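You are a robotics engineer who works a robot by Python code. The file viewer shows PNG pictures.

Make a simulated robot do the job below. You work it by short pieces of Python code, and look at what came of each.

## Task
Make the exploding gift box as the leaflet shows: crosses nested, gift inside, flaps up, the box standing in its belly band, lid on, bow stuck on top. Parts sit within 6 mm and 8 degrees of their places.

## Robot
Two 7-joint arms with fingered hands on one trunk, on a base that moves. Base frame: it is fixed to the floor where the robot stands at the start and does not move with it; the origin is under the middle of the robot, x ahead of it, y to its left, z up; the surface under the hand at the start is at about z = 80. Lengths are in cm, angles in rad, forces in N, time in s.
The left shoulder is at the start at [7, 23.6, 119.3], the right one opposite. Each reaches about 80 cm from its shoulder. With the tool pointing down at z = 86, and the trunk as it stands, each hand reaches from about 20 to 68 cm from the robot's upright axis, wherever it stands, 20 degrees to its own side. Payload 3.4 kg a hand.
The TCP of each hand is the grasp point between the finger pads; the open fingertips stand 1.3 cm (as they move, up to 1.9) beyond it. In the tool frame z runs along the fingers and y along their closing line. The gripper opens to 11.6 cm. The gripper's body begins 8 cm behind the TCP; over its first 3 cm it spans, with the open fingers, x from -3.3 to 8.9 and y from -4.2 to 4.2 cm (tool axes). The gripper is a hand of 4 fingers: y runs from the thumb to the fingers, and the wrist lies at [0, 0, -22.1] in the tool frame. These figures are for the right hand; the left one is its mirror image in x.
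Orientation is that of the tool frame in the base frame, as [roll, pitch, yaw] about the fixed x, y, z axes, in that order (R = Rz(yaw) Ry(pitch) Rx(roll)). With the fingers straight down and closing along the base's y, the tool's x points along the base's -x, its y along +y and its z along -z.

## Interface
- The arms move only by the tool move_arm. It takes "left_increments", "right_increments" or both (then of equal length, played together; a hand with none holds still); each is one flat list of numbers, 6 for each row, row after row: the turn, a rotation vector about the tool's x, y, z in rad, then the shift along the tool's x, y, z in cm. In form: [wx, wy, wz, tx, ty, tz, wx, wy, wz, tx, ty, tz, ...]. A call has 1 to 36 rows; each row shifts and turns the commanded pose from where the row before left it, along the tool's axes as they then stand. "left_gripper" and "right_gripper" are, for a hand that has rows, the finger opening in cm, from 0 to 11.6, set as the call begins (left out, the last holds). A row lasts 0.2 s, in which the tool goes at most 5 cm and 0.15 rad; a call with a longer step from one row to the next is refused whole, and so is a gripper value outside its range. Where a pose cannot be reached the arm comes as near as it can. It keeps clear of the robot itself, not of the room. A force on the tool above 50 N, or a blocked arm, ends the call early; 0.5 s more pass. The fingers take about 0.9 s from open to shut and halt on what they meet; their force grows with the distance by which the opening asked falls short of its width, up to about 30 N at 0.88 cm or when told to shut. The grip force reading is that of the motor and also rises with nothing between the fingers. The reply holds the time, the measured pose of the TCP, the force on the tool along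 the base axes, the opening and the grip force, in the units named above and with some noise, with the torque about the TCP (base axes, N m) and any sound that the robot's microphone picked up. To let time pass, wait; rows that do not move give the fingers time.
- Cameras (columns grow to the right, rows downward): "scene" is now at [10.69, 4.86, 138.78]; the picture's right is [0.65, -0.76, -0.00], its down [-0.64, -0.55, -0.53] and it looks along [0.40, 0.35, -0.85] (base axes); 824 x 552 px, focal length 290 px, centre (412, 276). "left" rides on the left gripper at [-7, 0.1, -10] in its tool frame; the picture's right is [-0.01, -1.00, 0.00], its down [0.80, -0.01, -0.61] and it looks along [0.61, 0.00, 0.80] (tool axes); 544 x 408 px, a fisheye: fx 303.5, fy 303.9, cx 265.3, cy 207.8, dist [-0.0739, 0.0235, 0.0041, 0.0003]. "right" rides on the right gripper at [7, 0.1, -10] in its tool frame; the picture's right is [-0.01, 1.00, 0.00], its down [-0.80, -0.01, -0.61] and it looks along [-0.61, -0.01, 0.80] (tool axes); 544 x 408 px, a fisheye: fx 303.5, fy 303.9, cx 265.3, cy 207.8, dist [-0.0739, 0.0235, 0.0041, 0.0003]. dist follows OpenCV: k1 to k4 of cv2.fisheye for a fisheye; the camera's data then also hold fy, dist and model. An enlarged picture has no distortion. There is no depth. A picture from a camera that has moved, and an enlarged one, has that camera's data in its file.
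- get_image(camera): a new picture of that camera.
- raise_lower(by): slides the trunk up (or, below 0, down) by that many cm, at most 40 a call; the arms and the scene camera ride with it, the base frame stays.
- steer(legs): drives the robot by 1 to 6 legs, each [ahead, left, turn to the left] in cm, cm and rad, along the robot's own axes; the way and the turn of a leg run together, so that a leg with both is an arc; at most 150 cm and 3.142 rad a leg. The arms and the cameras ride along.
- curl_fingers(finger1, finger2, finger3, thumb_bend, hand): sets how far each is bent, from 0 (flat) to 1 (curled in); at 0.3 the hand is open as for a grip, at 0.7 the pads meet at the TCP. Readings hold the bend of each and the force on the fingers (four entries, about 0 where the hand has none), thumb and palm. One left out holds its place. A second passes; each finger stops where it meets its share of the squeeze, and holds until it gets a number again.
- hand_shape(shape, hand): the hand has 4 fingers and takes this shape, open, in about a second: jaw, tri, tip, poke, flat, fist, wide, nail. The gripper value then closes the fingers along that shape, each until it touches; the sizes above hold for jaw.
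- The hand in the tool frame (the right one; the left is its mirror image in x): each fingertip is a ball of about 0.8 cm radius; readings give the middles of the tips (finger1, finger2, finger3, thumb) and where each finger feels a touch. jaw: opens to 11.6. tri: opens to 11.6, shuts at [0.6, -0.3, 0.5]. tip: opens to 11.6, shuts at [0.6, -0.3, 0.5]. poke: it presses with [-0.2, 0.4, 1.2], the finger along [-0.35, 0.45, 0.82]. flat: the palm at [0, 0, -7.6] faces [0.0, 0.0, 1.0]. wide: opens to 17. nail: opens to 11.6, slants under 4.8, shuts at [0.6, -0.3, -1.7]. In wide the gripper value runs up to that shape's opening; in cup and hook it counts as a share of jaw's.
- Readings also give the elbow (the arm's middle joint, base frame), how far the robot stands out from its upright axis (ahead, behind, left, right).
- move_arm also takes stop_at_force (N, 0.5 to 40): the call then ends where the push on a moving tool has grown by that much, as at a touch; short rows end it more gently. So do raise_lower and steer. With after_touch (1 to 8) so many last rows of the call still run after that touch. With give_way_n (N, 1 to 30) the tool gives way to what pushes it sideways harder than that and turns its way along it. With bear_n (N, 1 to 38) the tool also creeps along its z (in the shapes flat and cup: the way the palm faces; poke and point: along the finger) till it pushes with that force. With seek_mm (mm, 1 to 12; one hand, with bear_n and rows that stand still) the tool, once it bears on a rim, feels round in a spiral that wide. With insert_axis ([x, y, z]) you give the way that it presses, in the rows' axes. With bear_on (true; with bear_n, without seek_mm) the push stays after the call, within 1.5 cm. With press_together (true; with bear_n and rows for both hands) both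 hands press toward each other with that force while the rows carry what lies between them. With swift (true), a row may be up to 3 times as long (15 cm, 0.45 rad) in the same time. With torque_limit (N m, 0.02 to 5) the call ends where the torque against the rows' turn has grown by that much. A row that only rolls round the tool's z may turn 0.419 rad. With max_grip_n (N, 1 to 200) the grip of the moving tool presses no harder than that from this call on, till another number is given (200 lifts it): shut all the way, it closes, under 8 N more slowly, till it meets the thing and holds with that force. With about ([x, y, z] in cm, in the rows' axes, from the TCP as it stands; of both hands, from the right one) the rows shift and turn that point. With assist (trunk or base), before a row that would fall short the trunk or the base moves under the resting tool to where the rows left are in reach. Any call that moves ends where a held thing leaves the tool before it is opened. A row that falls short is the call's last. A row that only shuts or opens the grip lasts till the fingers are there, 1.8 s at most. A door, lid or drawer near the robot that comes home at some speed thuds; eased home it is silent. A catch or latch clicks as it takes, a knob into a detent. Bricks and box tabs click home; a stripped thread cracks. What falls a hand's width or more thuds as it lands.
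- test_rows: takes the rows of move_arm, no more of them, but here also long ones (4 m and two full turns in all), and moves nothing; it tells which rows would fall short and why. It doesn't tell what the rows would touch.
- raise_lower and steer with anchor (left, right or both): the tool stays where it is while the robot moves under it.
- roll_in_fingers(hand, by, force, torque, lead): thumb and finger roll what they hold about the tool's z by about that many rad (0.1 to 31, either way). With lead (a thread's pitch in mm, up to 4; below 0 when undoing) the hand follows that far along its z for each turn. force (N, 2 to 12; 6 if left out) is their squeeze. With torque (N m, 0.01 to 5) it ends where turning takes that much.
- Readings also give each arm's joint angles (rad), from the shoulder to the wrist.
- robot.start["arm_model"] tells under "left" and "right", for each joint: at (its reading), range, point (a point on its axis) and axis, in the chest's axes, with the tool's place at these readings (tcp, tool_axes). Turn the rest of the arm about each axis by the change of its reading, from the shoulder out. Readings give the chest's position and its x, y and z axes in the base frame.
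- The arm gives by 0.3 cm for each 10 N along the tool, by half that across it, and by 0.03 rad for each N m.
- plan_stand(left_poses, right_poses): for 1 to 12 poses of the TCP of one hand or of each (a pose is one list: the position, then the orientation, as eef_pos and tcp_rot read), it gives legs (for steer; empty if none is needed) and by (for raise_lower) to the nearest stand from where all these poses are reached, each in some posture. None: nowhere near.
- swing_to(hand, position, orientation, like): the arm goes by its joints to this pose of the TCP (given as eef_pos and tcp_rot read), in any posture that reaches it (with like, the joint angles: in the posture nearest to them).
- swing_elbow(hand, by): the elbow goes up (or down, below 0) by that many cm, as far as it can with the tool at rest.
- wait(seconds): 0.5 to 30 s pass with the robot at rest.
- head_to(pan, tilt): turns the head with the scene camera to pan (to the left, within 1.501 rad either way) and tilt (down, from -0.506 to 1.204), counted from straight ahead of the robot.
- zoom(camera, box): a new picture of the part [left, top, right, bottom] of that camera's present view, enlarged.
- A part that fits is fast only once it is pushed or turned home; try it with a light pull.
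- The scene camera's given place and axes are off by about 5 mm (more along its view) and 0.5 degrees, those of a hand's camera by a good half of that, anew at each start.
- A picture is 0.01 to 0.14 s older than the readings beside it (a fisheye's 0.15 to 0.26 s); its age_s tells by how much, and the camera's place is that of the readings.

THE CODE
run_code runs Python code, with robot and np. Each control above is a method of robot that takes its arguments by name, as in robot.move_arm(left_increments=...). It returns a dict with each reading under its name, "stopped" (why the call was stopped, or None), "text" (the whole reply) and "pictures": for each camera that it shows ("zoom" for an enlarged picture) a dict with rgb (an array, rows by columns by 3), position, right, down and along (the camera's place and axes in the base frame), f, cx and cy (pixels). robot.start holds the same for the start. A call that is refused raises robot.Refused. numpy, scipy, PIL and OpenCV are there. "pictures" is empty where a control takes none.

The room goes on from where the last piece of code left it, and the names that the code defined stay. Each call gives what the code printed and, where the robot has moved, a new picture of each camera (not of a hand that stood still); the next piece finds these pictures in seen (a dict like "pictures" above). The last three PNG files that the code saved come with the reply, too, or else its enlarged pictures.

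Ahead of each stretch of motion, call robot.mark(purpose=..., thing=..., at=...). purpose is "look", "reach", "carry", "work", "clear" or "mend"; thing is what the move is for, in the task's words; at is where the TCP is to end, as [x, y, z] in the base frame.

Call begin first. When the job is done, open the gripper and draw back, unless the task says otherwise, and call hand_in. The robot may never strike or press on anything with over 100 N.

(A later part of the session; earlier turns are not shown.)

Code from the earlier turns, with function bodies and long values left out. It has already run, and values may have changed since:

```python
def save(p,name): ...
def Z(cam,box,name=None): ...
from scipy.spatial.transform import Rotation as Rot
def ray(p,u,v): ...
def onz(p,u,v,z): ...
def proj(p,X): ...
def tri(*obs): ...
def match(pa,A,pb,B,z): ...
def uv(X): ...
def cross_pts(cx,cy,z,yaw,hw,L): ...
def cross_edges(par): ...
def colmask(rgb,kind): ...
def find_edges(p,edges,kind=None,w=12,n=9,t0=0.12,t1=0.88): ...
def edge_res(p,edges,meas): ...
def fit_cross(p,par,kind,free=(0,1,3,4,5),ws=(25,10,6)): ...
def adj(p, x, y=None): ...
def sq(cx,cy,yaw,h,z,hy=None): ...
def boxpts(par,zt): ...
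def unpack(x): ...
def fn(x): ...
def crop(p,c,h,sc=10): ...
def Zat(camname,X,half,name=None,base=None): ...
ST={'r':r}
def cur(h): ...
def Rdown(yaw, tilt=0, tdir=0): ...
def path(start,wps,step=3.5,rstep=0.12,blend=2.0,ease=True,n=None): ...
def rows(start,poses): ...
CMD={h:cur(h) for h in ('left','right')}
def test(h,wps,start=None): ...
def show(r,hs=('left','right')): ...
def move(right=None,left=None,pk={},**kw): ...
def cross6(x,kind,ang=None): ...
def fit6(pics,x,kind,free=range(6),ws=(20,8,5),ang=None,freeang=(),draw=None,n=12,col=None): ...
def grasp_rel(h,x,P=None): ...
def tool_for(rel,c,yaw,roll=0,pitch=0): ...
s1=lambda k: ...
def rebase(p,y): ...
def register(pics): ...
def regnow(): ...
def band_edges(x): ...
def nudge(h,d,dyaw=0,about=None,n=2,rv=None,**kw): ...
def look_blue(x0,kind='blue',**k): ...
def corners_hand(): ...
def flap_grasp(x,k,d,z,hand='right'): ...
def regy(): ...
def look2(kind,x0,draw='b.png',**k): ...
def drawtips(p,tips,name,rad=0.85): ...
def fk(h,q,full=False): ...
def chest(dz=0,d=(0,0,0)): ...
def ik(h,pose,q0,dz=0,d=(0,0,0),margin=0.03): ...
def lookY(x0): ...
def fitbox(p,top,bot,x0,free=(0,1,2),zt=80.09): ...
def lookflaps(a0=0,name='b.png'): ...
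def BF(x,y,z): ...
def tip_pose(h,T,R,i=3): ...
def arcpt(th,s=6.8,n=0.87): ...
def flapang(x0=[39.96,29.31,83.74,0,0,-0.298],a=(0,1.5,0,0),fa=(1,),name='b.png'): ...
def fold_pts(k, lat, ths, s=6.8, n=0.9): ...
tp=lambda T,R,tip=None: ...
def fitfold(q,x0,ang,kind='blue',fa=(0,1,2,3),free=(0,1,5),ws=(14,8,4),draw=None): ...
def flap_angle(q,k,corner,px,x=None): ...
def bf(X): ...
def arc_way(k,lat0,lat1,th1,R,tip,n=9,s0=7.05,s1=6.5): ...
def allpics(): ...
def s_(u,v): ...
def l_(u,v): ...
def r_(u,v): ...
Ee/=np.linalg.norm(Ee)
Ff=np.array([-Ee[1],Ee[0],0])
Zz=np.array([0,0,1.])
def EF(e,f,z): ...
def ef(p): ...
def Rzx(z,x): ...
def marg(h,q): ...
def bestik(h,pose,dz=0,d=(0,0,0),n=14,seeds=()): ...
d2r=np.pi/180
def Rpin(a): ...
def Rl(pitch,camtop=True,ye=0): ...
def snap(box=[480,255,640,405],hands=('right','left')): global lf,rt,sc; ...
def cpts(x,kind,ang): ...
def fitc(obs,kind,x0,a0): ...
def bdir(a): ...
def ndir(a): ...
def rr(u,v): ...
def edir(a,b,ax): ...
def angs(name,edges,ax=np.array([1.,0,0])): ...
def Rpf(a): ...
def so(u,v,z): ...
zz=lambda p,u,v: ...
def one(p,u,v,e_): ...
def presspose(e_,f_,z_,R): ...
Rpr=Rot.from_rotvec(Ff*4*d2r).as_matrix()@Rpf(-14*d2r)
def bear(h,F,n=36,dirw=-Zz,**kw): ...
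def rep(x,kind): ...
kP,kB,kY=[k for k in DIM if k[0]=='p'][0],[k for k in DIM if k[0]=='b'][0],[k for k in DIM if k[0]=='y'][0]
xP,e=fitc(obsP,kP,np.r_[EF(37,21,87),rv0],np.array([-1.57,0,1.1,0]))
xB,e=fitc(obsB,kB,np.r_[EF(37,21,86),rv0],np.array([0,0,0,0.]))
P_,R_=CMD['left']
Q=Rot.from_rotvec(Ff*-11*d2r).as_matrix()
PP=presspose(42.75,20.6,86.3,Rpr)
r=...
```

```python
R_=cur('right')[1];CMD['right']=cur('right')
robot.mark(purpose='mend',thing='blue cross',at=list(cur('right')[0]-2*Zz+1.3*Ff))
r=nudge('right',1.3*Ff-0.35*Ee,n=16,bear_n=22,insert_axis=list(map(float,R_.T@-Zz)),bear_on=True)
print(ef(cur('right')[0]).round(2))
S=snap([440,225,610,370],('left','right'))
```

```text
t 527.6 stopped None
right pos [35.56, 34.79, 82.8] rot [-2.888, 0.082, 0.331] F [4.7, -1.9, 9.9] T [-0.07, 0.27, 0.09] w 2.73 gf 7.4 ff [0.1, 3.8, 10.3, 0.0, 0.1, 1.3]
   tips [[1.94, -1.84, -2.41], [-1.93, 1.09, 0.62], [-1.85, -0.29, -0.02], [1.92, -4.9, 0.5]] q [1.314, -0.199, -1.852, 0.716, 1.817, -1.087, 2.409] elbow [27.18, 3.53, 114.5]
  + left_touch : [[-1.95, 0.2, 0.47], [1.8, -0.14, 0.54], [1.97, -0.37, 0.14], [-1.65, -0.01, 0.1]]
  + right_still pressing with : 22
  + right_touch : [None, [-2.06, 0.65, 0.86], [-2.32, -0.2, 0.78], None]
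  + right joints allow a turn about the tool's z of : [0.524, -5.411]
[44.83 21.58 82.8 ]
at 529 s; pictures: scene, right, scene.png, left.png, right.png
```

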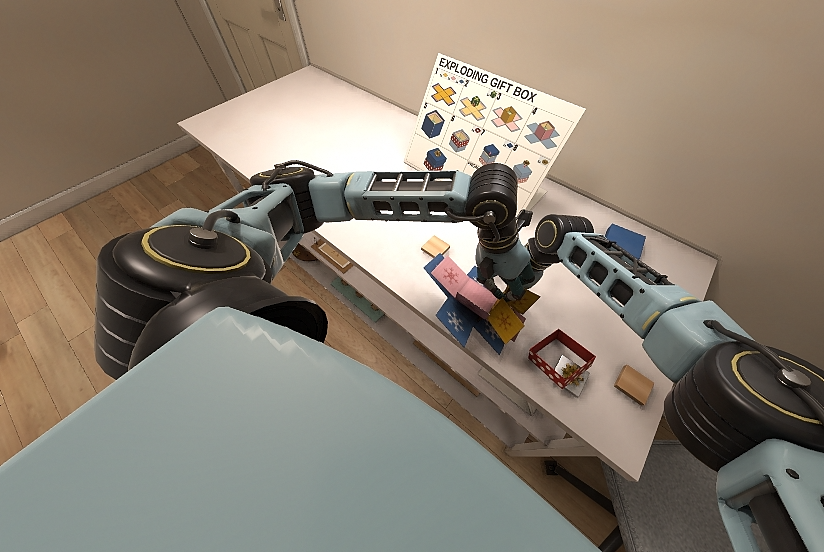

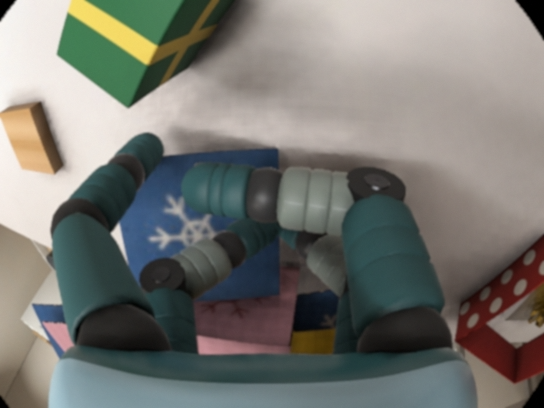

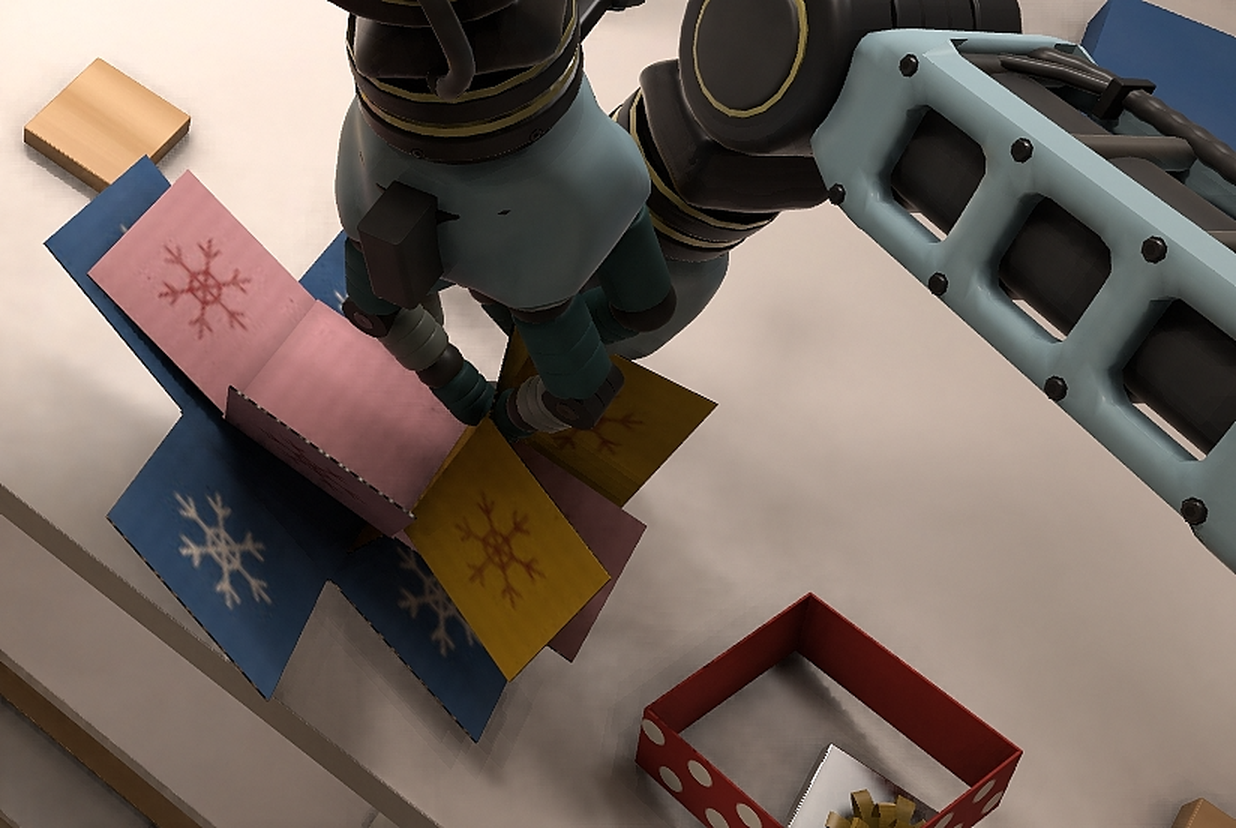

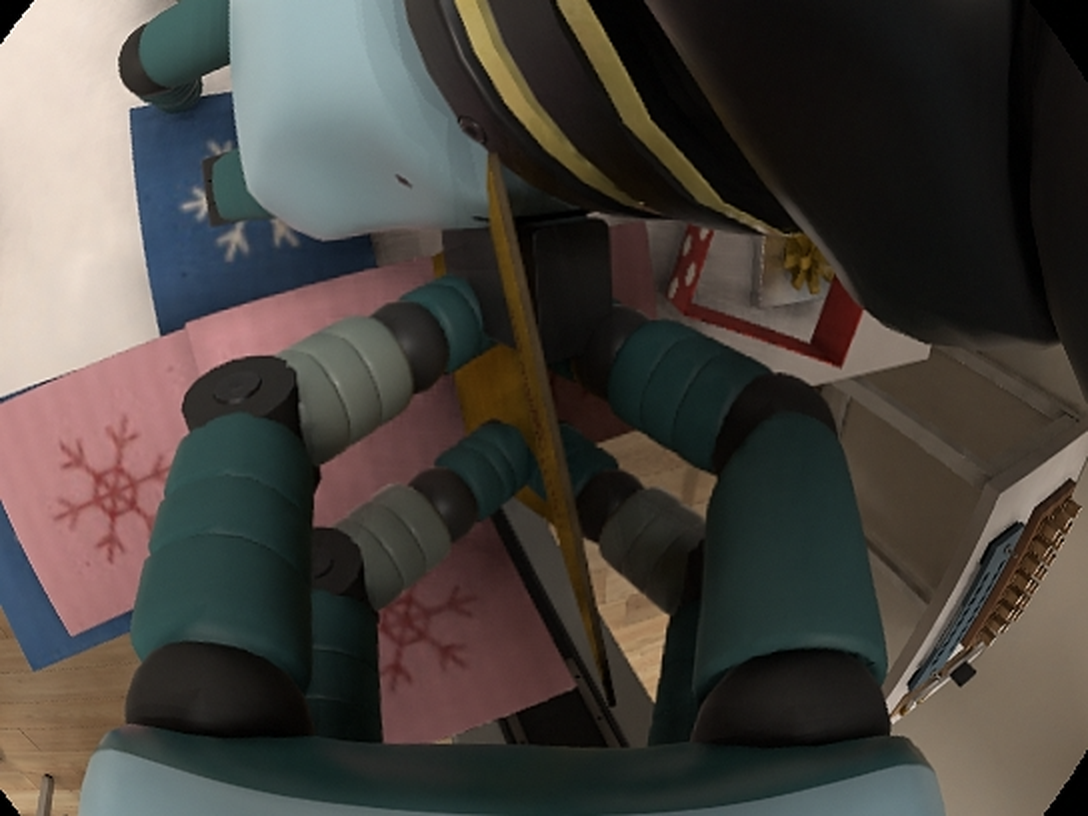

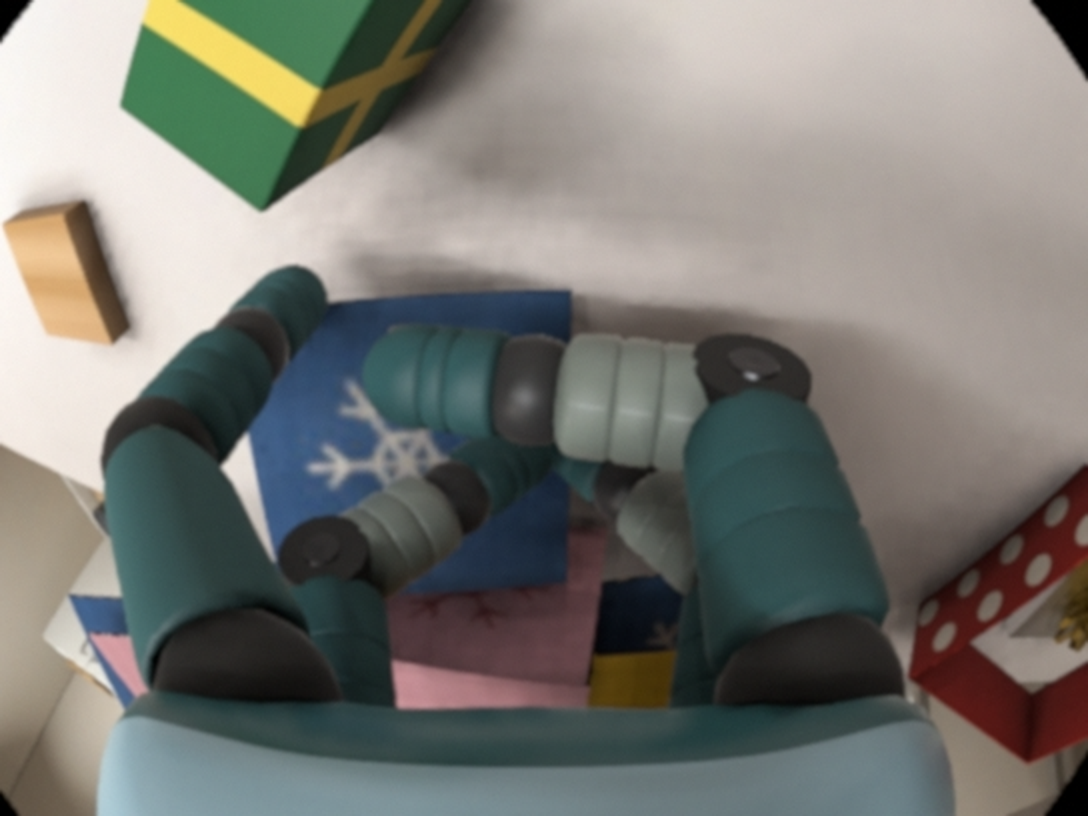

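```python
obsP={'AtD':[s_(189,169)],'AtB':[s_(88,273),l_(73,636)],'AhD':[l_(185,325),s_(317,299)],'CtD':[s_(646,525)],'CtB':[s_(571,662)],'DhC':[r_(589,688),l_(433,262)],'BtA':[s_(230,386)],'BtC':[s_(414,518),l_(577,688)],'BhA':[s_(224,414)],'DtC':[r_(606,534)]}
obsB={'AtD':[s_(147,155),r_(69,596)],'AtB':[s_(43,244),l_(36,670)],'BtA':[s_(106,517)],'BtC':[s_(270,700)],'BhC':[s_(329,580)],'BhA':[s_(182,412)],'CtB':[s_(476,742)],'DtC':[r_(571,291)],'DtA':[l_(130,109)],'DhC':[r_(566,583)],'DhA':[l_(161,333)]}
xP,e=fitc(obsP,kP,xP[:6],np.array([-1.57,0,1.1,0]));print(e.T);PPk=rep(xP,kP)
xB,e=fitc(obsB,kB,xB[:6],np.array([0,0,0,0.]));print(e.T);PBl=rep(xB,kB)
Rp_=Rot.from_rotvec(xP[3:6]).as_matrix()
print({k:(Rp_.T@(PBl[k]-xP[:3])).round(2).tolist() for k in ('DhC','DhA','ChD','ChB')})
P_,R_=cur('right');print([ef(P_+R_@np.array(t)).round(2) for t in ST['r']['right_fingertips']])
show(ST['r'],('left',))
```

```text
[[-0.02 -0.03 -0.1   0.08 -0.01  0.03  0.01 -0.15  0.01 -0.08  0.01  0.05  0.03 -0.09]
 [-0.03 -0.01  0.02 -0.05  0.09  0.05  0.    0.07 -0.23 -0.03  0.   -0.03  0.15 -0.01]]
pink c [36.56 22.7  87.66] n [ 0.17 -0.09  0.98] D [ 0.99  0.05 -0.16] ang DABC [-104.   17.   61.    1.]
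   {'DhC': [40.2, 19.4, 86.7], 'DhA': [40.0, 26.3, 87.4], 'BhC': [33.1, 19.1, 87.9], 'BhA': [32.9, 26.0, 88.6], 'DtC': [37.4, 19.9, 80.3], 'DtA': [37.1, 26.9, 80.9], 'CtD': [40.3, 12.2, 86.2], 'CtB': [33.5, 11.9, 87.3]}
[[-0.05 -0.41  0.02 -0.07 -0.   -0.02 -0.01  0.03  0.03 -0.08  0.06 -0.03  0.08]
 [ 0.06  0.    0.02  0.01 -0.02 -0.02 -0.05  0.15  0.09 -0.25 -0.04  0.05  0.07]]
blue c [35.34 23.83 86.04] n [ 0.34 -0.37  0.86] D [ 0.94  0.07 -0.34] ang DABC [-4.  3. 13. -1.]
   {'DhC': [38.8, 20.5, 83.2], 'DhA': [39.3, 27.7, 86.1], 'BhC': [31.3, 20.0, 86.0], 'BhA': [31.9, 27.2, 88.8], 'DtC': [45.9, 21.2, 80.1], 'DtA': [46.4, 28.4, 83.0], 'CtD': [38.1, 13.2, 80.2], 'CtB': [30.8, 12.7, 82.9]}
{'DhC': [2.84, -2.67, -3.77], 'DhA': [3.23, 4.73, -1.51], 'ChD': [2.72, -2.78, -3.78], 'ChB': [-4.89, -2.82, -2.33]}
[array([46.98, 22.76, 85.43]), array([42.84, 20.67, 82.09]), array([42.99, 21.84, 83.04]), array([46.78, 26.45, 83.39])]
t 527.6 stopped None
left pos [30.46, 30.21, 92.88] rot [-2.802, 0.134, -2.822] F [-1.7, 1.3, 0.3] T [0.04, 0.45, 0.21] w 0.42 gf 25.6 ff [21.6, 30.5, 31.8, 0.1, 15.2, 0.1]
   tips [[-1.95, 0.79, 0.37], [1.88, 0.26, 0.25], [1.89, -0.71, 0.3], [-1.83, -0.43, 0.22]] q [0.857, 0.789, -1.044, 2.04, -1.97, 1.4, -0.506] elbow [2.1, 55.25, 108.95]
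  + left_touch : [[-1.95, 0.2, 0.47], [1.8, -0.14, 0.54], [1.97, -0.37, 0.14], [-1.65, -0.01, 0.1]]
  + right_still pressing with : 22
  + right_touch : [None, [-2.06, 0.65, 0.86], [-2.32, -0.2, 0.78], None]
  + right joints allow a turn about the tool's z of : [0.524, -5.411]
at 529 s; pictures: none, as the robot has not moved
```

```python
print('gift near corner',ef(onz(*r_(262,209),80.08)).round(2),ef(onz(*r_(383,133),80.08)).round(2))
CMD['left']=cur('left');CMD['right']=cur('right')
PL_,RL_=CMD['left'];PR_,RR_=CMD['right']
wl=[(PL_+0.3*Zz,RL_),(PL_+3.3*Ee-2.3*Ff+0.4*Zz,RL_)]
wr=[(PR_+1.5*Ee-0.8*Ff+2.5*Zz,Rpr),(PR_+5.5*Ee-7*Ff+7*Zz,Rpf(-25*d2r))]
test('left',wl);test('right',wr)
robot.mark(purpose='mend',thing='interlinked crosses',at=list(wl[-1][0]))
r=move(right=wr[:1],pk=dict(n=3))
r=move(left=wl,right=wr[1:],pk=dict(n=8))
S=snap([440,225,610,370],('left','right'))
```

```text
gift near corner [47.44 29.16 80.08] [49.27 25.27 80.08]
left hand would fall short: row 2 (row 2: the arm would meet the other arm; short by 2.3 cm and 0.0 rad; the last pose is in reach with the trunk moved by 10.0 cm; with assist the robot looks for a place from which the rows are in reach)
left fingertips at the last pose, as now bent (base frame): [[36.3, 30.0, 93.2], [32.8, 28.4, 92.9], [33.1, 27.4, 92.9], [36.6, 29.0, 93.6]]
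every row is in reach
right fingertips at the last pose, as now bent (base frame): [[44.3, 31.2, 90.9], [41.0, 29.1, 87.3], [40.7, 30.0, 88.0], [43.0, 35.0, 89.6]]
t 534.5 stopped None
right pos [36.95, 34.56, 83.47] rot [-2.901, 0.067, 0.322] F [0.4, -0.2, 0.3] T [0.02, 0.0, 0.01] w 2.73 gf 0.1 ff [0.0, 0.0, 0.1, 0.0, 0.0, 0.0]
   tips [[1.94, -1.84, -2.41], [-1.93, 0.92, 0.45], [-1.96, -0.87, 0.31], [1.92, -4.9, 0.5]] q [1.325, -0.197, -1.833, 0.688, 1.799, -1.108, 2.395] elbow [27.14, 3.64, 114.63]
  + left_touch : [[-2.03, -0.01, 0.22], [1.9, -0.37, 0.26], [1.95, -0.47, 0.31], [-1.82, -0.1, 0.02]]
  + right joints allow a turn about the tool's z of : [0.524, -5.411]
t 536.8 stopped None
right pos [43.07, 29.86, 89.83] rot [-2.699, -0.005, 0.33] F [1.5, 0.4, 0.0] T [0.0, -0.04, -0.02] w 2.73 gf 0.1 ff [0.0, 0.0, 0.1, 0.1, 0.1, 0.0]
   tips [[1.94, -1.84, -2.41], [-1.93, 0.92, 0.45], [-1.96, -0.87, 0.31], [1.92, -4.9, 0.5]] q [1.421, 0.176, -1.733, 1.035, 1.869, -1.012, 2.293] elbow [31.96, -5.32, 117.34]
left pos [34.57, 28.88, 93.28] rot [-2.797, 0.149, -2.829] F [0.8, -0.4, 2.7] T [0.01, 0.0, -0.02] w 0.41 gf 26.0 ff [20.4, 27.3, 26.7, 0.0, 22.9, 0.0]
   tips [[-1.94, 0.47, 0.17], [1.88, 0.08, 0.26], [1.92, -0.75, 0.4], [-1.9, -0.65, 0.19]] q [0.922, 0.663, -1.059, 1.888, -1.984, 1.412, -0.543] elbow [5.2, 53.31, 108.71]
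  + left_touch : [[-1.9, 0.02, 0.16], [1.85, -0.29, 0.38], [1.92, -0.37, 0.35], [-1.8, -0.09, 0.07]]
  + left joints allow a turn about the tool's z of : [2.443, -4.189]
  + right joints allow a turn about the tool's z of : [0.698, -5.236]
at 538 s; pictures: scene, right, left, scene.png, left.png, right.png
```

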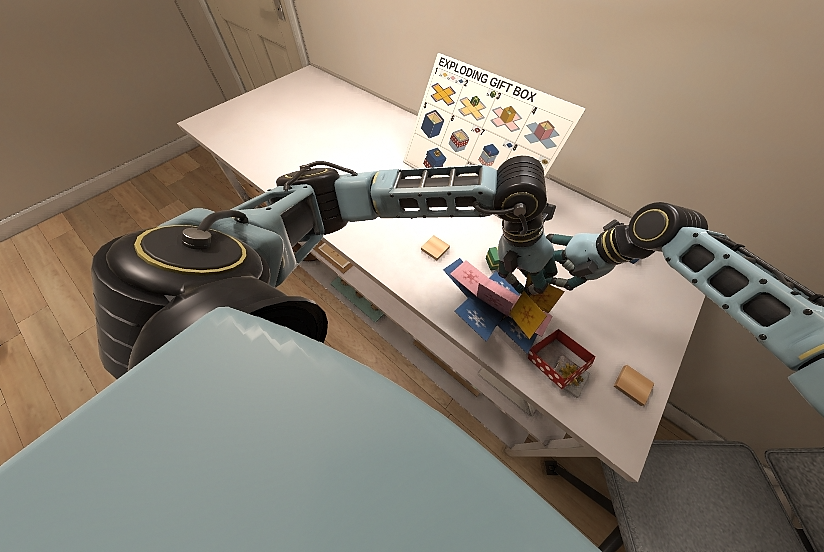

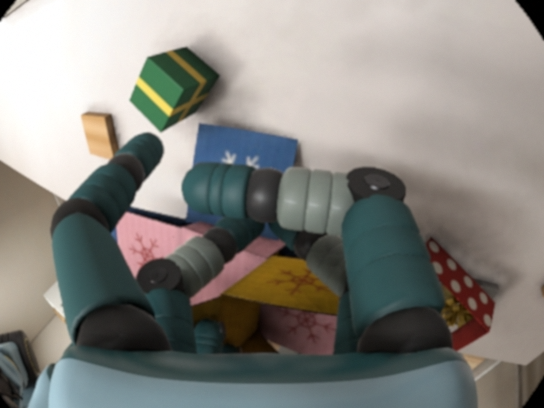

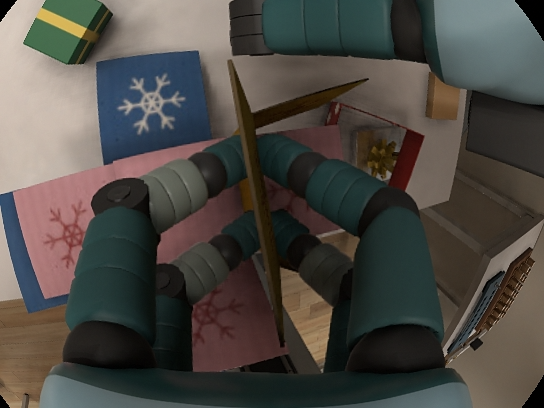

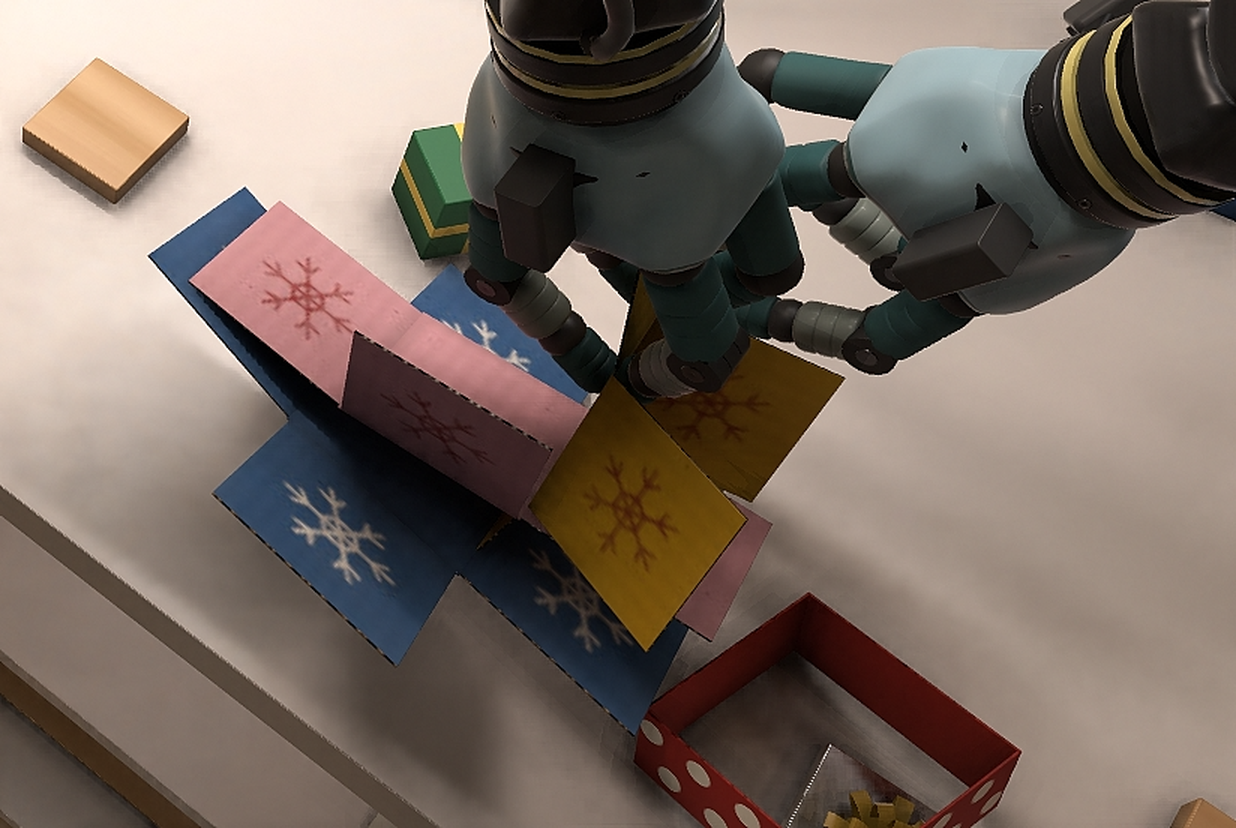

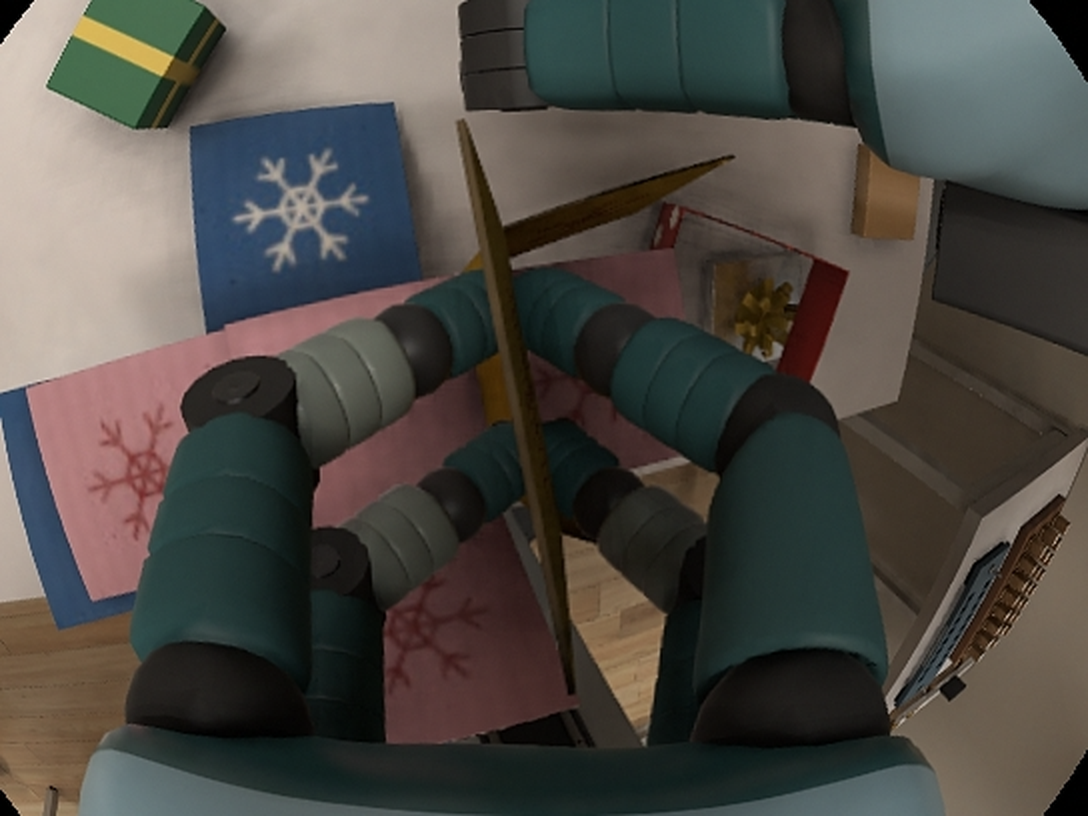

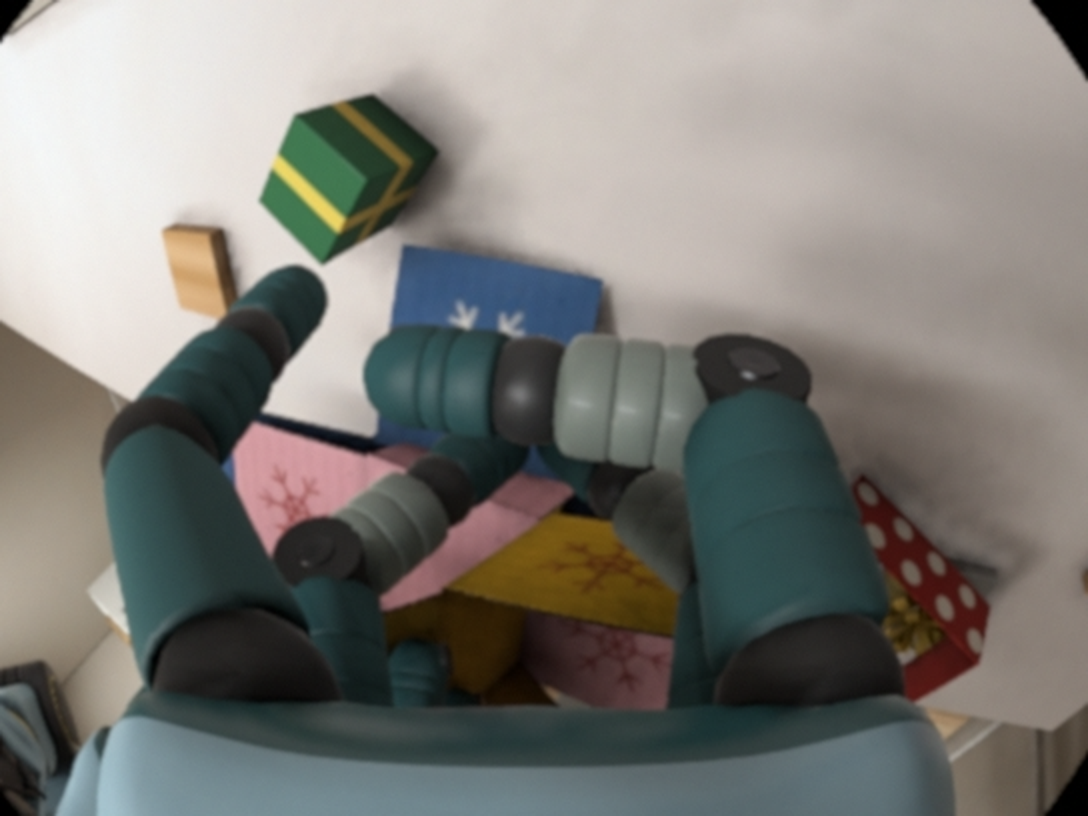

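```python
obsP={'AtD':[s_(279,201),l_(26,388),r_(254,420)],'AtB':[s_(190,279),l_(92,602)],'AhD':[l_(225,325),s_(420,310)],'CtD':[s_(773,524),l_(675,249)],'CtB':[s_(709,641)],'BtA':[s_(355,330)],'BtC':[s_(552,449),l_(577,707)],'BhA':[s_(340,406)],'BhC':[s_(520,517)],'DtC':[r_(574,491)]}
obsB={'AtD':[s_(245,186),l_(0,393)],'AtB':[s_(148,256),l_(59,629)],'BtA':[s_(212,495)],'BtC':[s_(397,665)],'BhC':[s_(455,575)],'BhA':[s_(288,417)],'CtB':[s_(634,735)],'DtC':[r_(602,280),l_(393,102)],'DtA':[l_(190,127),r_(403,246),s_(455,265)],'DhA':[l_(206,333),r_(377,444)]}
def fitPB(obsP,obsB):
    global xP,xB,PPk,PBl
    xP,e=fitc(obsP,kP,xP[:6],xP[6:]);print(np.abs(e).max(1));PPk=rep(xP,kP)
    xB,e=fitc(obsB,kB,xB[:6],xB[6:]);print(np.abs(e).max(1));PBl=rep(xB,kB)
    Rp_=Rot.from_rotvec(xP[3:6]).as_matrix()
    print({k:(Rp_.T@(PBl[k]-xP[:3])).round(2).tolist() for k in ('DhC','DhA','ChD','ChB','AhB')})
fitPB(obsP,obsB)
```

```text
[0.05 0.09 1.14 0.1  0.05 0.06 0.1  0.13 0.09 0.01 0.01 0.01 0.29 0.03 0.17 0.7 ]
pink c [39.4  19.53 87.77] n [0.31 0.03 0.95] D [ 0.95  0.01 -0.31] ang DABC [-107.    9.   61.   -2.]
   {'DhC': [42.9, 16.1, 86.8], 'DhA': [42.8, 23.1, 86.6], 'BhC': [36.0, 16.0, 89.0], 'BhA': [35.9, 23.0, 88.8], 'DtC': [38.8, 15.8, 81.0], 'DtA': [38.7, 22.8, 80.8], 'CtD': [42.9, 8.9, 86.8], 'CtB': [36.2, 8.8, 89.0]}
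[0.07 0.12 0.02 0.03 0.11 0.06 0.05 0.14 0.04 0.29 0.24 0.17 0.2  0.2  0.16 0.33]
blue c [37.97 20.35 85.78] n [ 0.4  -0.19  0.9 ] D [ 0.91 -0.01 -0.41] ang DABC [-2.  7. 12.  1.]
   {'DhC': [41.3, 16.5, 83.5], 'DhA': [41.9, 24.1, 84.8], 'BhC': [34.0, 16.6, 86.8], 'BhA': [34.6, 24.2, 88.1], 'DtC': [48.3, 16.5, 80.1], 'DtA': [48.9, 24.1, 81.4], 'CtD': [40.6, 8.7, 82.3], 'CtB': [33.5, 8.8, 85.5]}
{'DhC': [3.08, -2.91, -3.61], 'DhA': [3.35, 4.64, -1.9], 'ChD': [2.96, -3.03, -3.62], 'ChB': [-4.73, -2.95, -2.75], 'AhB': [-4.45, 4.83, -0.99]}
at 538 s; pictures: none, as the robot has not moved
```

```python
def marg_(h,pose,**k):
    b=bestik(h,pose,**k)
    return [(round(float(m),2),q.round(2).tolist()) for m,q in b[:1]]
for h in ('right','left'):
  for sl in (30,20):
    for xs in (-1,1):
        zd=np.sin(sl*d2r)*Ee-np.cos(sl*d2r)*Zz;R=Rzx(zd,xs*Ff)
        ysg=np.sign(R[:,1]@Ee)
        for z_ in (87.5,81):
            P=EF(34.3,18,z_)-R@np.array([0,6.6*ysg,0.5])
            print(h,'B',sl,xs,z_,ef(P).round(1),marg_(h,(P,R)))
for h in ('left','right'):
  for sl in (0,12):
    for xs in (-1,1):
        zd=-np.sin(sl*d2r)*Ee-np.cos(sl*d2r)*Zz;R=Rzx(zd,xs*Ff)
        ysg=-np.sign(R[:,1]@Ee)
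        P=EF(42.4,20.5,81)-R@np.array([0,6.6*ysg,0.5])
        print(h,'D',sl,xs,ef(P).round(1),marg_(h,(P,R)))
print(ST['r']['left_joint angles'],ST['r']['right_joint angles'])
print([j['range'] for j in robot.start['arm_model']['right']['joints']] if 'joints' in robot.start['arm_model']['right'] else robot.start['arm_model']['right'].keys())
```

```text
right B 30 -1 87.5 [28.3 18.  84.6] [(0.35, [1.2, -0.02, -1.92, 1.87, -2.51, 1.6, 2.02])]
right B 30 -1 81 [28.3 18.  78.1] [(0.41, [0.75, 0.06, -1.74, 1.7, 0.21, -1.6, -1.4])]
right B 30 1 87.5 [28.3 18.  84.6] [(0.35, [1.1, 0.01, -1.85, 1.87, 0.54, -1.66, 1.94])]
right B 30 1 81 [28.3 18.  78.1] [(0.41, [0.31, 0.05, -1.36, 1.7, -0.2, -1.6, 1.34])]
right B 20 -1 87.5 [27.9 18.  85.7] [(0.39, [1.35, -0.01, -1.91, 1.86, -2.22, 1.46, 1.99])]
right B 20 -1 81 [27.9 18.  79.2] [(0.46, [0.91, 0.06, -1.76, 1.72, 0.54, -1.54, -1.39])]
right B 20 1 87.5 [27.9 18.  85.7] [(0.41, [1.16, 0.04, -1.78, 1.86, -2.36, 1.59, -1.27])]
right B 20 1 81 [27.9 18.  79.2] [(0.36, [1.02, 0.03, -1.85, 1.72, -2.51, 1.49, -1.3])]
left B 30 -1 87.5 [28.3 18.  84.6] [(0.19, [0.87, 0.65, -1.72, 2.32, 0.25, -1.65, -1.42])]
left B 30 -1 81 [28.3 18.  78.1] [(0.37, [-0.18, 0.4, -0.88, 2.14, -0.32, -1.41, -2.17])]
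left B 30 1 87.5 [28.3 18.  84.6] [(0.19, [1.0, 0.63, -1.83, 2.32, 0.31, -1.62, 1.82])]
left B 30 1 81 [28.3 18.  78.1] [(0.37, [-0.38, 0.21, -0.69, 2.14, -0.44, -1.32, 0.74])]
left B 20 -1 87.5 [27.9 18.  85.7] [(0.2, [0.92, 0.66, -1.61, 2.32, -2.6, 1.63, 1.66])]
left B 20 -1 81 [27.9 18.  79.2] [(0.36, [0.11, 0.5, -1.02, 2.16, 0.04, -1.61, -2.03])]
left B 20 1 87.5 [27.9 18.  85.7] [(0.2, [-0.26, 0.07, -0.66, 2.32, -0.32, -1.77, 0.55])]
left B 20 1 81 [27.9 18.  79.2] [(0.36, [0.11, 0.5, -1.01, 2.16, 0.04, -1.61, 1.11])]
left D 0 -1 [49.  20.5 81.5] [(0.74, [1.28, 0.34, -1.71, 1.14, -1.73, 1.24, 0.86])]
left D 0 1 [49.  20.5 81.5] [(0.65, [1.4, 0.32, -1.92, 1.14, -1.56, 1.14, -2.27])]
left D 12 -1 [49.  20.5 80.1] [(0.52, [1.17, 0.11, -1.49, 0.65, -1.73, 1.46, 0.56])]
left D 12 1 [49.  20.5 80.1] [(0.45, [1.05, 0.08, -1.13, 0.65, 1.06, -1.56, 0.52])]
right D 0 -1 [49.  20.5 81.5] []
right D 0 1 [49.  20.5 81.5] []
right D 12 -1 [49.  20.5 80.1] []
right D 12 1 [49.  20.5 80.1] []
[0.922, 0.663, -1.059, 1.888, -1.984, 1.412, -0.543] [1.421, 0.176, -1.733, 1.035, 1.869, -1.012, 2.293]
dict_keys(['at', 'range', 'point', 'axis', 'slides', 'tcp', 'tool_axes'])
at 538 s; pictures: none, as the robot has not moved
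```

```python
CMD['left']=cur('left');CMD['right']=cur('right')
PL_,RL_=CMD['left'];Q=Rot.from_rotvec(Ff*-21*d2r).as_matrix()
wl=[(PL_-0.8*Ee-0.2*Zz+0.5*Ff,Q@RL_)]
RB=Rzx(np.sin(30*d2r)*Ee-np.cos(30*d2r)*Zz,Ff)
Rm1=Rzx(-Zz+0.3*Ff+0.1*Ee,(Ee+Ff)/2**.5)
wr=[(EF(47,3,97),Rzx(-Zz+0.4*Ff,Ee+0.3*Ff)),(EF(36,1,97),Rm1)]
test('left',wl);test('right',wr+[(EF(27,8,95),RB)])
```

```text
every row is in reach
left fingertips at the last pose, as now bent (base frame): [[35.3, 30.2, 93.7], [32.3, 28.9, 91.7], [32.3, 28.0, 92.1], [35.3, 29.2, 93.9]]
every row is in reach
right fingertips at the last pose, as now bent (base frame): [[19.7, 17.3, 96.2], [24.5, 14.9, 95.0], [23.0, 14.4, 94.3], [18.5, 16.9, 92.1]]
at 542 s; pictures: scene
```

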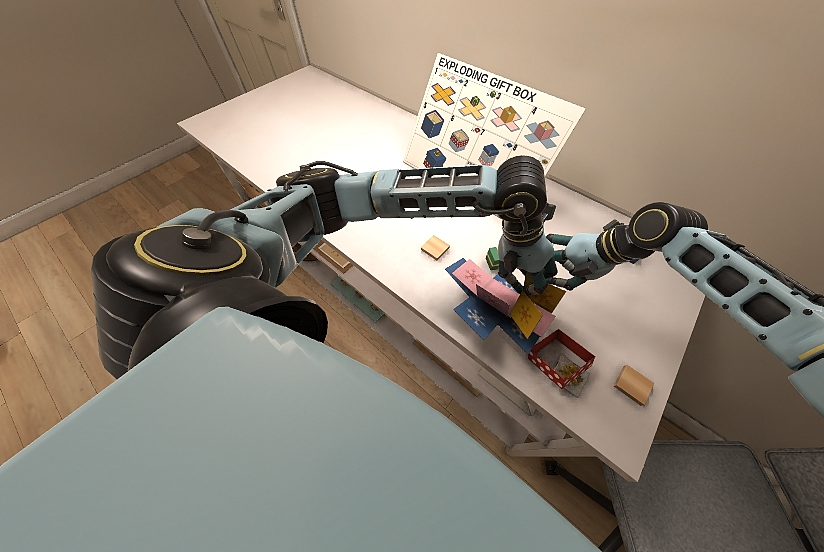

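```python
wr=[(EF(51,7,96),Rzx(-Zz+0.45*Ff,Ee+0.1*Ff)),(EF(42,-1,98),Rzx(-Zz+0.35*Ff,Ee+0.7*Ff)),(EF(31,3,96),Rzx(-Zz+0.15*Ff+0.35*Ee,0.3*Ee+Ff))]
robot.mark(purpose='mend',thing='blue cross',at=list(wr[-1][0]))
r=move(left=wl,right=wr,right_gripper=11.6,pk=dict(step=3))
S=snap([440,225,610,370],('left','right'))
```

```text
t 547.6 stopped None
right pos [28.28, 13.0, 96.14] rot [2.849, -0.215, 1.667] F [0.1, 0.2, -0.6] T [-0.01, -0.02, 0.0] w 11.58 gf 0.0 ff [0.0, 0.1, 0.1, 0.0, 0.1, 0.0]
   tips [[1.91, 6.63, 0.39], [-1.87, 6.55, 0.58], [-1.88, -6.57, 0.53], [1.98, -6.7, 0.38]] q [1.707, 0.728, -1.881, 2.416, 1.108, -1.26, 2.021] elbow [31.64, -20.46, 123.83]
left pos [33.67, 29.23, 92.98] rot [-2.804, 0.509, -2.824] F [-0.5, -0.8, 2.8] T [0.01, -0.06, 0.0] w 0.46 gf 26.4 ff [18.1, 27.2, 26.4, 0.0, 20.6, 0.0]
   tips [[-1.94, 0.47, 0.17], [1.92, 0.28, 0.34], [1.88, -0.68, 0.31], [-1.81, -0.64, 0.21]] q [0.799, 0.81, -1.127, 2.182, -2.426, 1.229, -0.403] elbow [0.96, 55.03, 108.29]
  + left_touch : [[-1.87, -0.02, 0.25], [1.91, -0.08, 0.39], [1.89, -0.31, 0.22], [-1.9, 0.0, 0.21]]
  + left joints allow a turn about the tool's z of : [3.491, -4.014]
  + right joints allow a turn about the tool's z of : [1.047, -5.411]
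at 549 s; pictures: scene, right, left, scene.png, left.png, right.png
```

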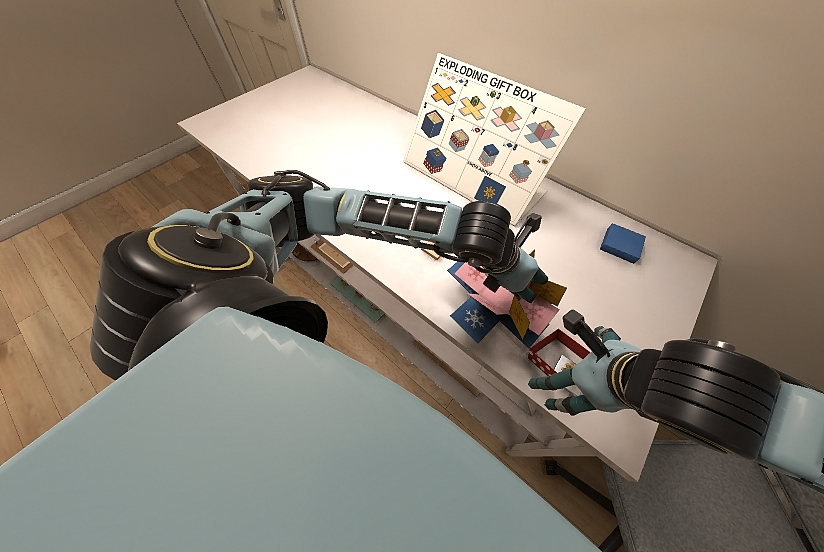

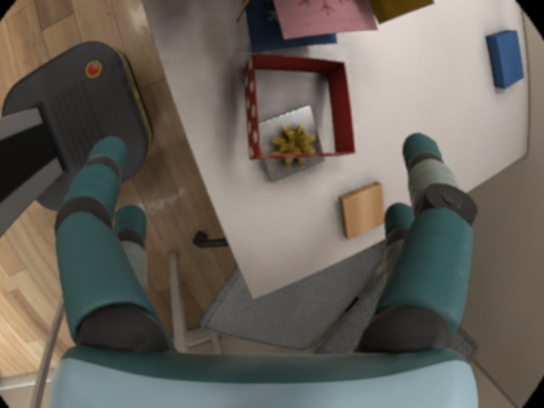

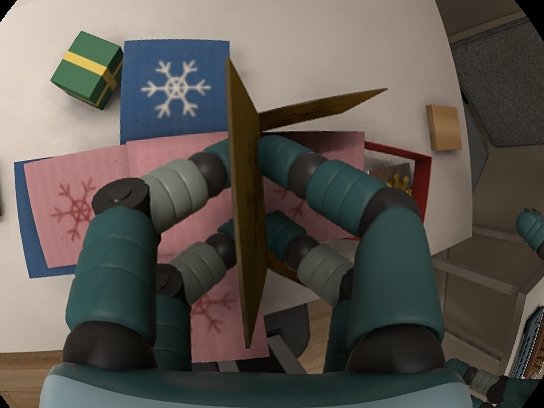

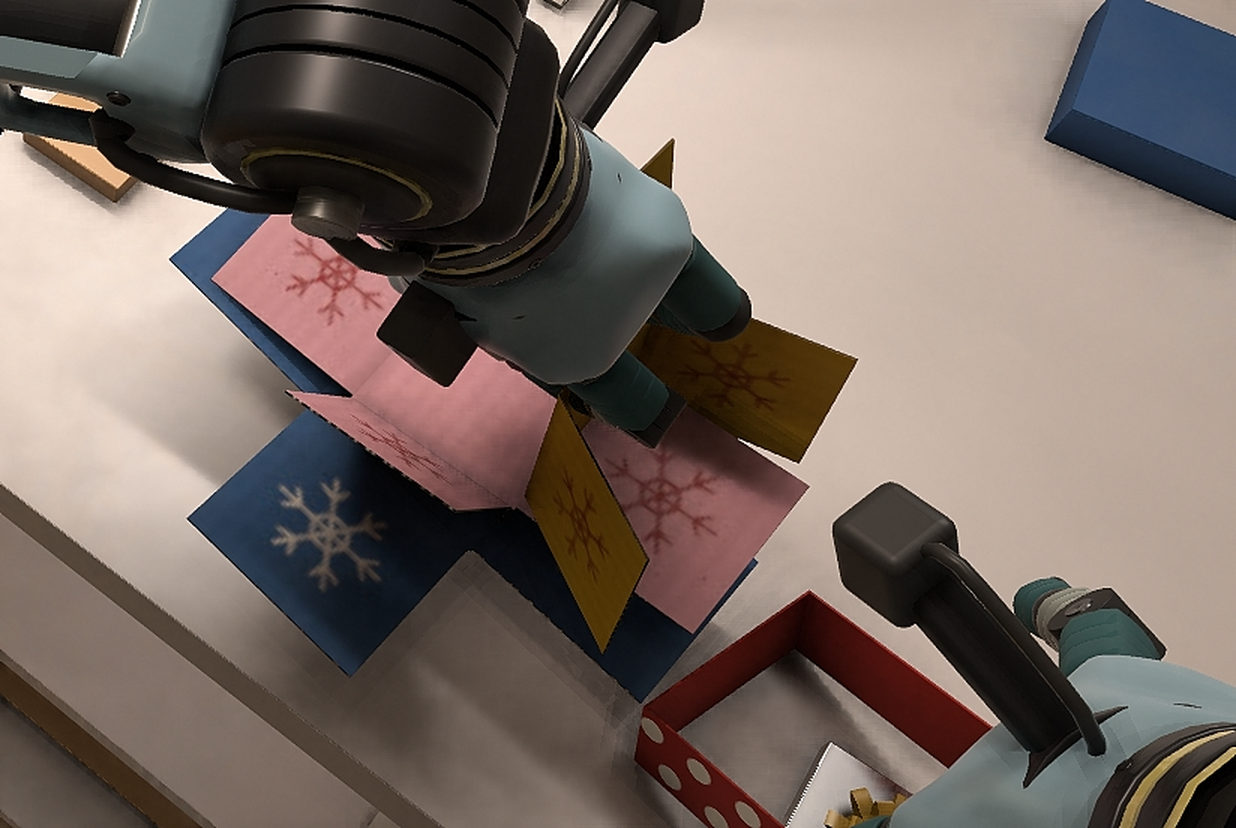

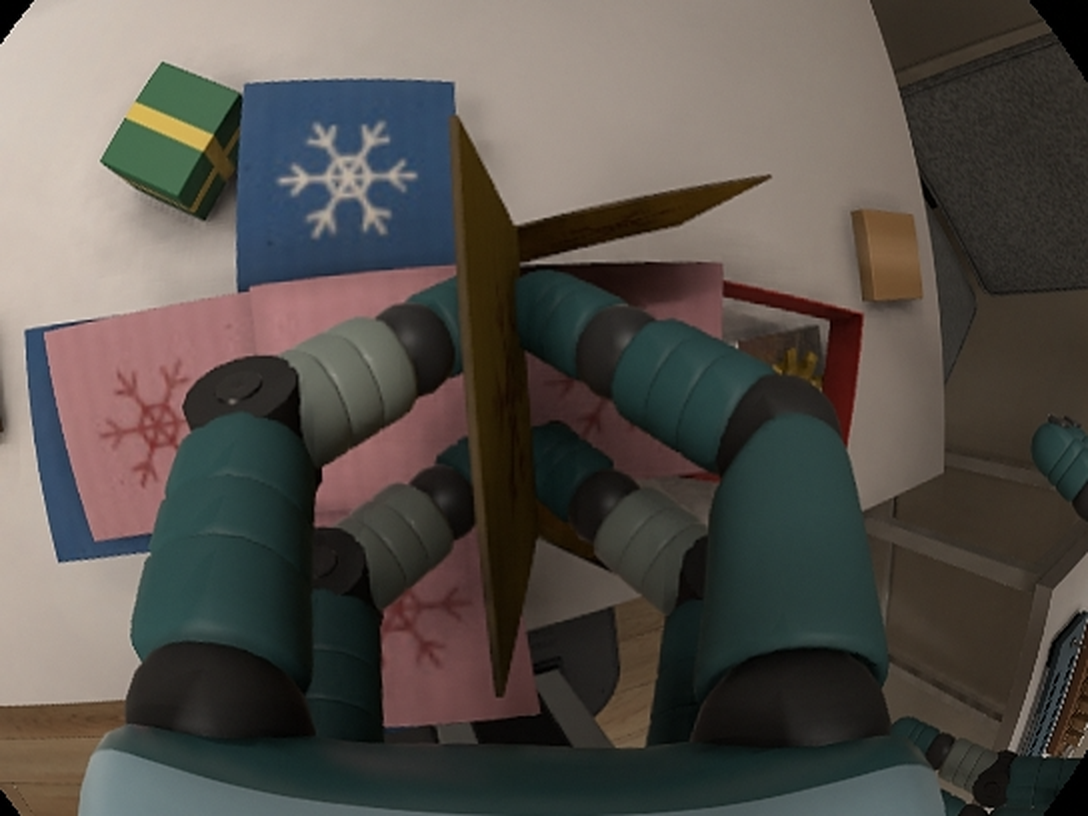

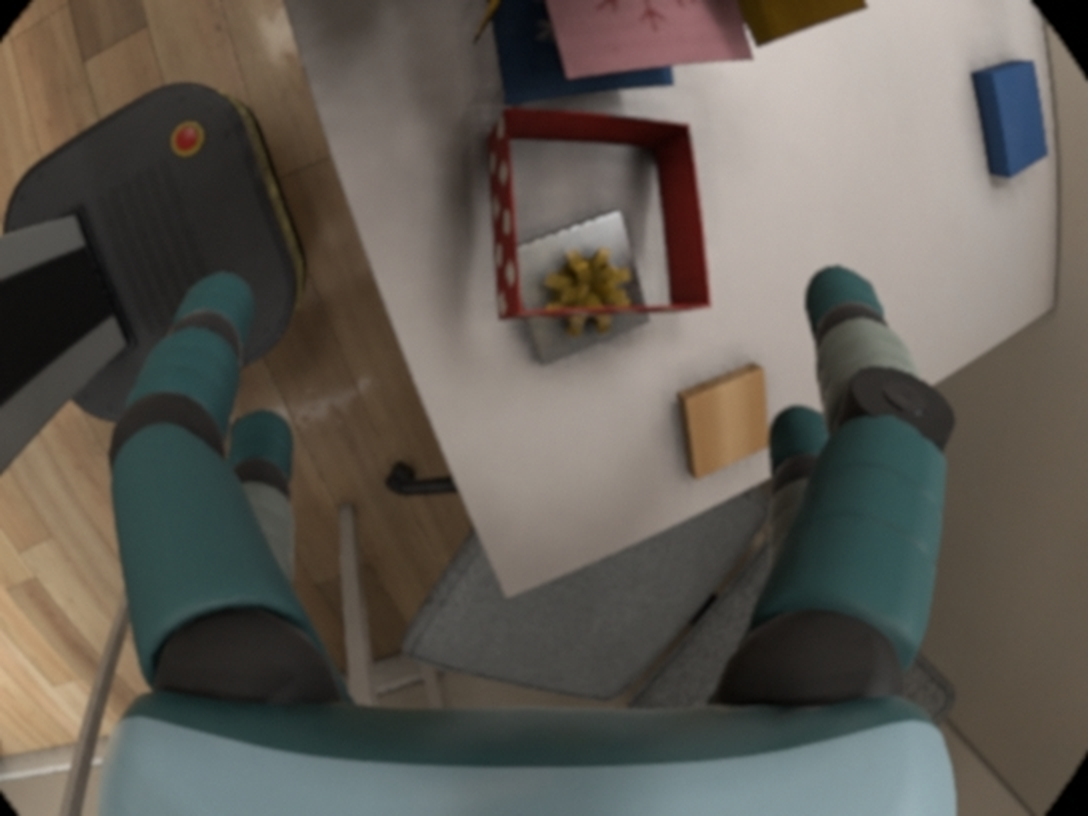

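```python
obsP={'AtD':[l_(46,332)],'AtB':[s_(211,279),l_(95,540)],'AhD':[l_(249,286)],'CtD':[s_(809,486),l_(722,263),r_(753,58)],'CtB':[s_(692,634),r_(567,79)],'BtA':[s_(286,391)],'BtC':[s_(455,511),l_(539,714)],'BhA':[s_(352,397)],'BhC':[s_(514,507)]}
obsB={'AtD':[l_(25,330)],'AtB':[s_(169,260),l_(59,562)],'BtA':[s_(187,517)],'BtC':[s_(350,676)],'BhC':[s_(470,551)],'CtB':[s_(642,702),r_(506,104)],'CtD':[s_(758,561),r_(672,84)],'DtC':[l_(455,83)],'DtA':[l_(244,84)]}
fitPB(obsP,obsB)
```

```text
[0.14 0.1  0.07 0.05 0.09 0.16 0.13 0.06 0.16 0.01 0.02 0.08 0.13 0.09]
pink c [41.34 19.42 86.87] n [-0.17  0.17  0.97] D [ 0.98 -0.08  0.18] ang DABC [-107.   13.   61.   -3.]
   {'DhC': [44.5, 15.7, 88.0], 'DhA': [45.2, 22.6, 87.0], 'BhC': [37.4, 16.3, 86.7], 'BhA': [38.2, 23.1, 85.7], 'DtC': [43.6, 14.8, 81.1], 'DtA': [44.3, 21.6, 80.0], 'CtD': [43.7, 8.6, 88.8], 'CtB': [36.8, 9.1, 87.5]}
[0.01 0.06 0.09 0.02 0.01 0.06 0.08 0.1  0.19 0.09 0.06 0.01]
blue c [40.79 20.07 84.55] n [ 0.02 -0.11  0.99] D [ 0.99 -0.11 -0.03] ang DABC [-0.  4. 10.  1.]
   {'DhC': [44.3, 15.8, 84.0], 'DhA': [45.2, 23.5, 84.8], 'BhC': [36.4, 16.7, 84.3], 'BhA': [37.3, 24.3, 85.1], 'DtC': [52.1, 15.0, 83.7], 'DtA': [52.9, 22.6, 84.6], 'CtD': [43.3, 8.0, 83.3], 'CtB': [35.6, 8.8, 83.6]}
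{'DhC': [2.68, -2.82, -3.88], 'DhA': [3.1, 4.67, -1.94], 'ChD': [2.56, -2.93, -3.89], 'ChB': [-5.01, -2.94, -2.22], 'AhB': [-4.58, 4.78, -0.22]}
at 549 s; pictures: none, as the robot has not moved
```

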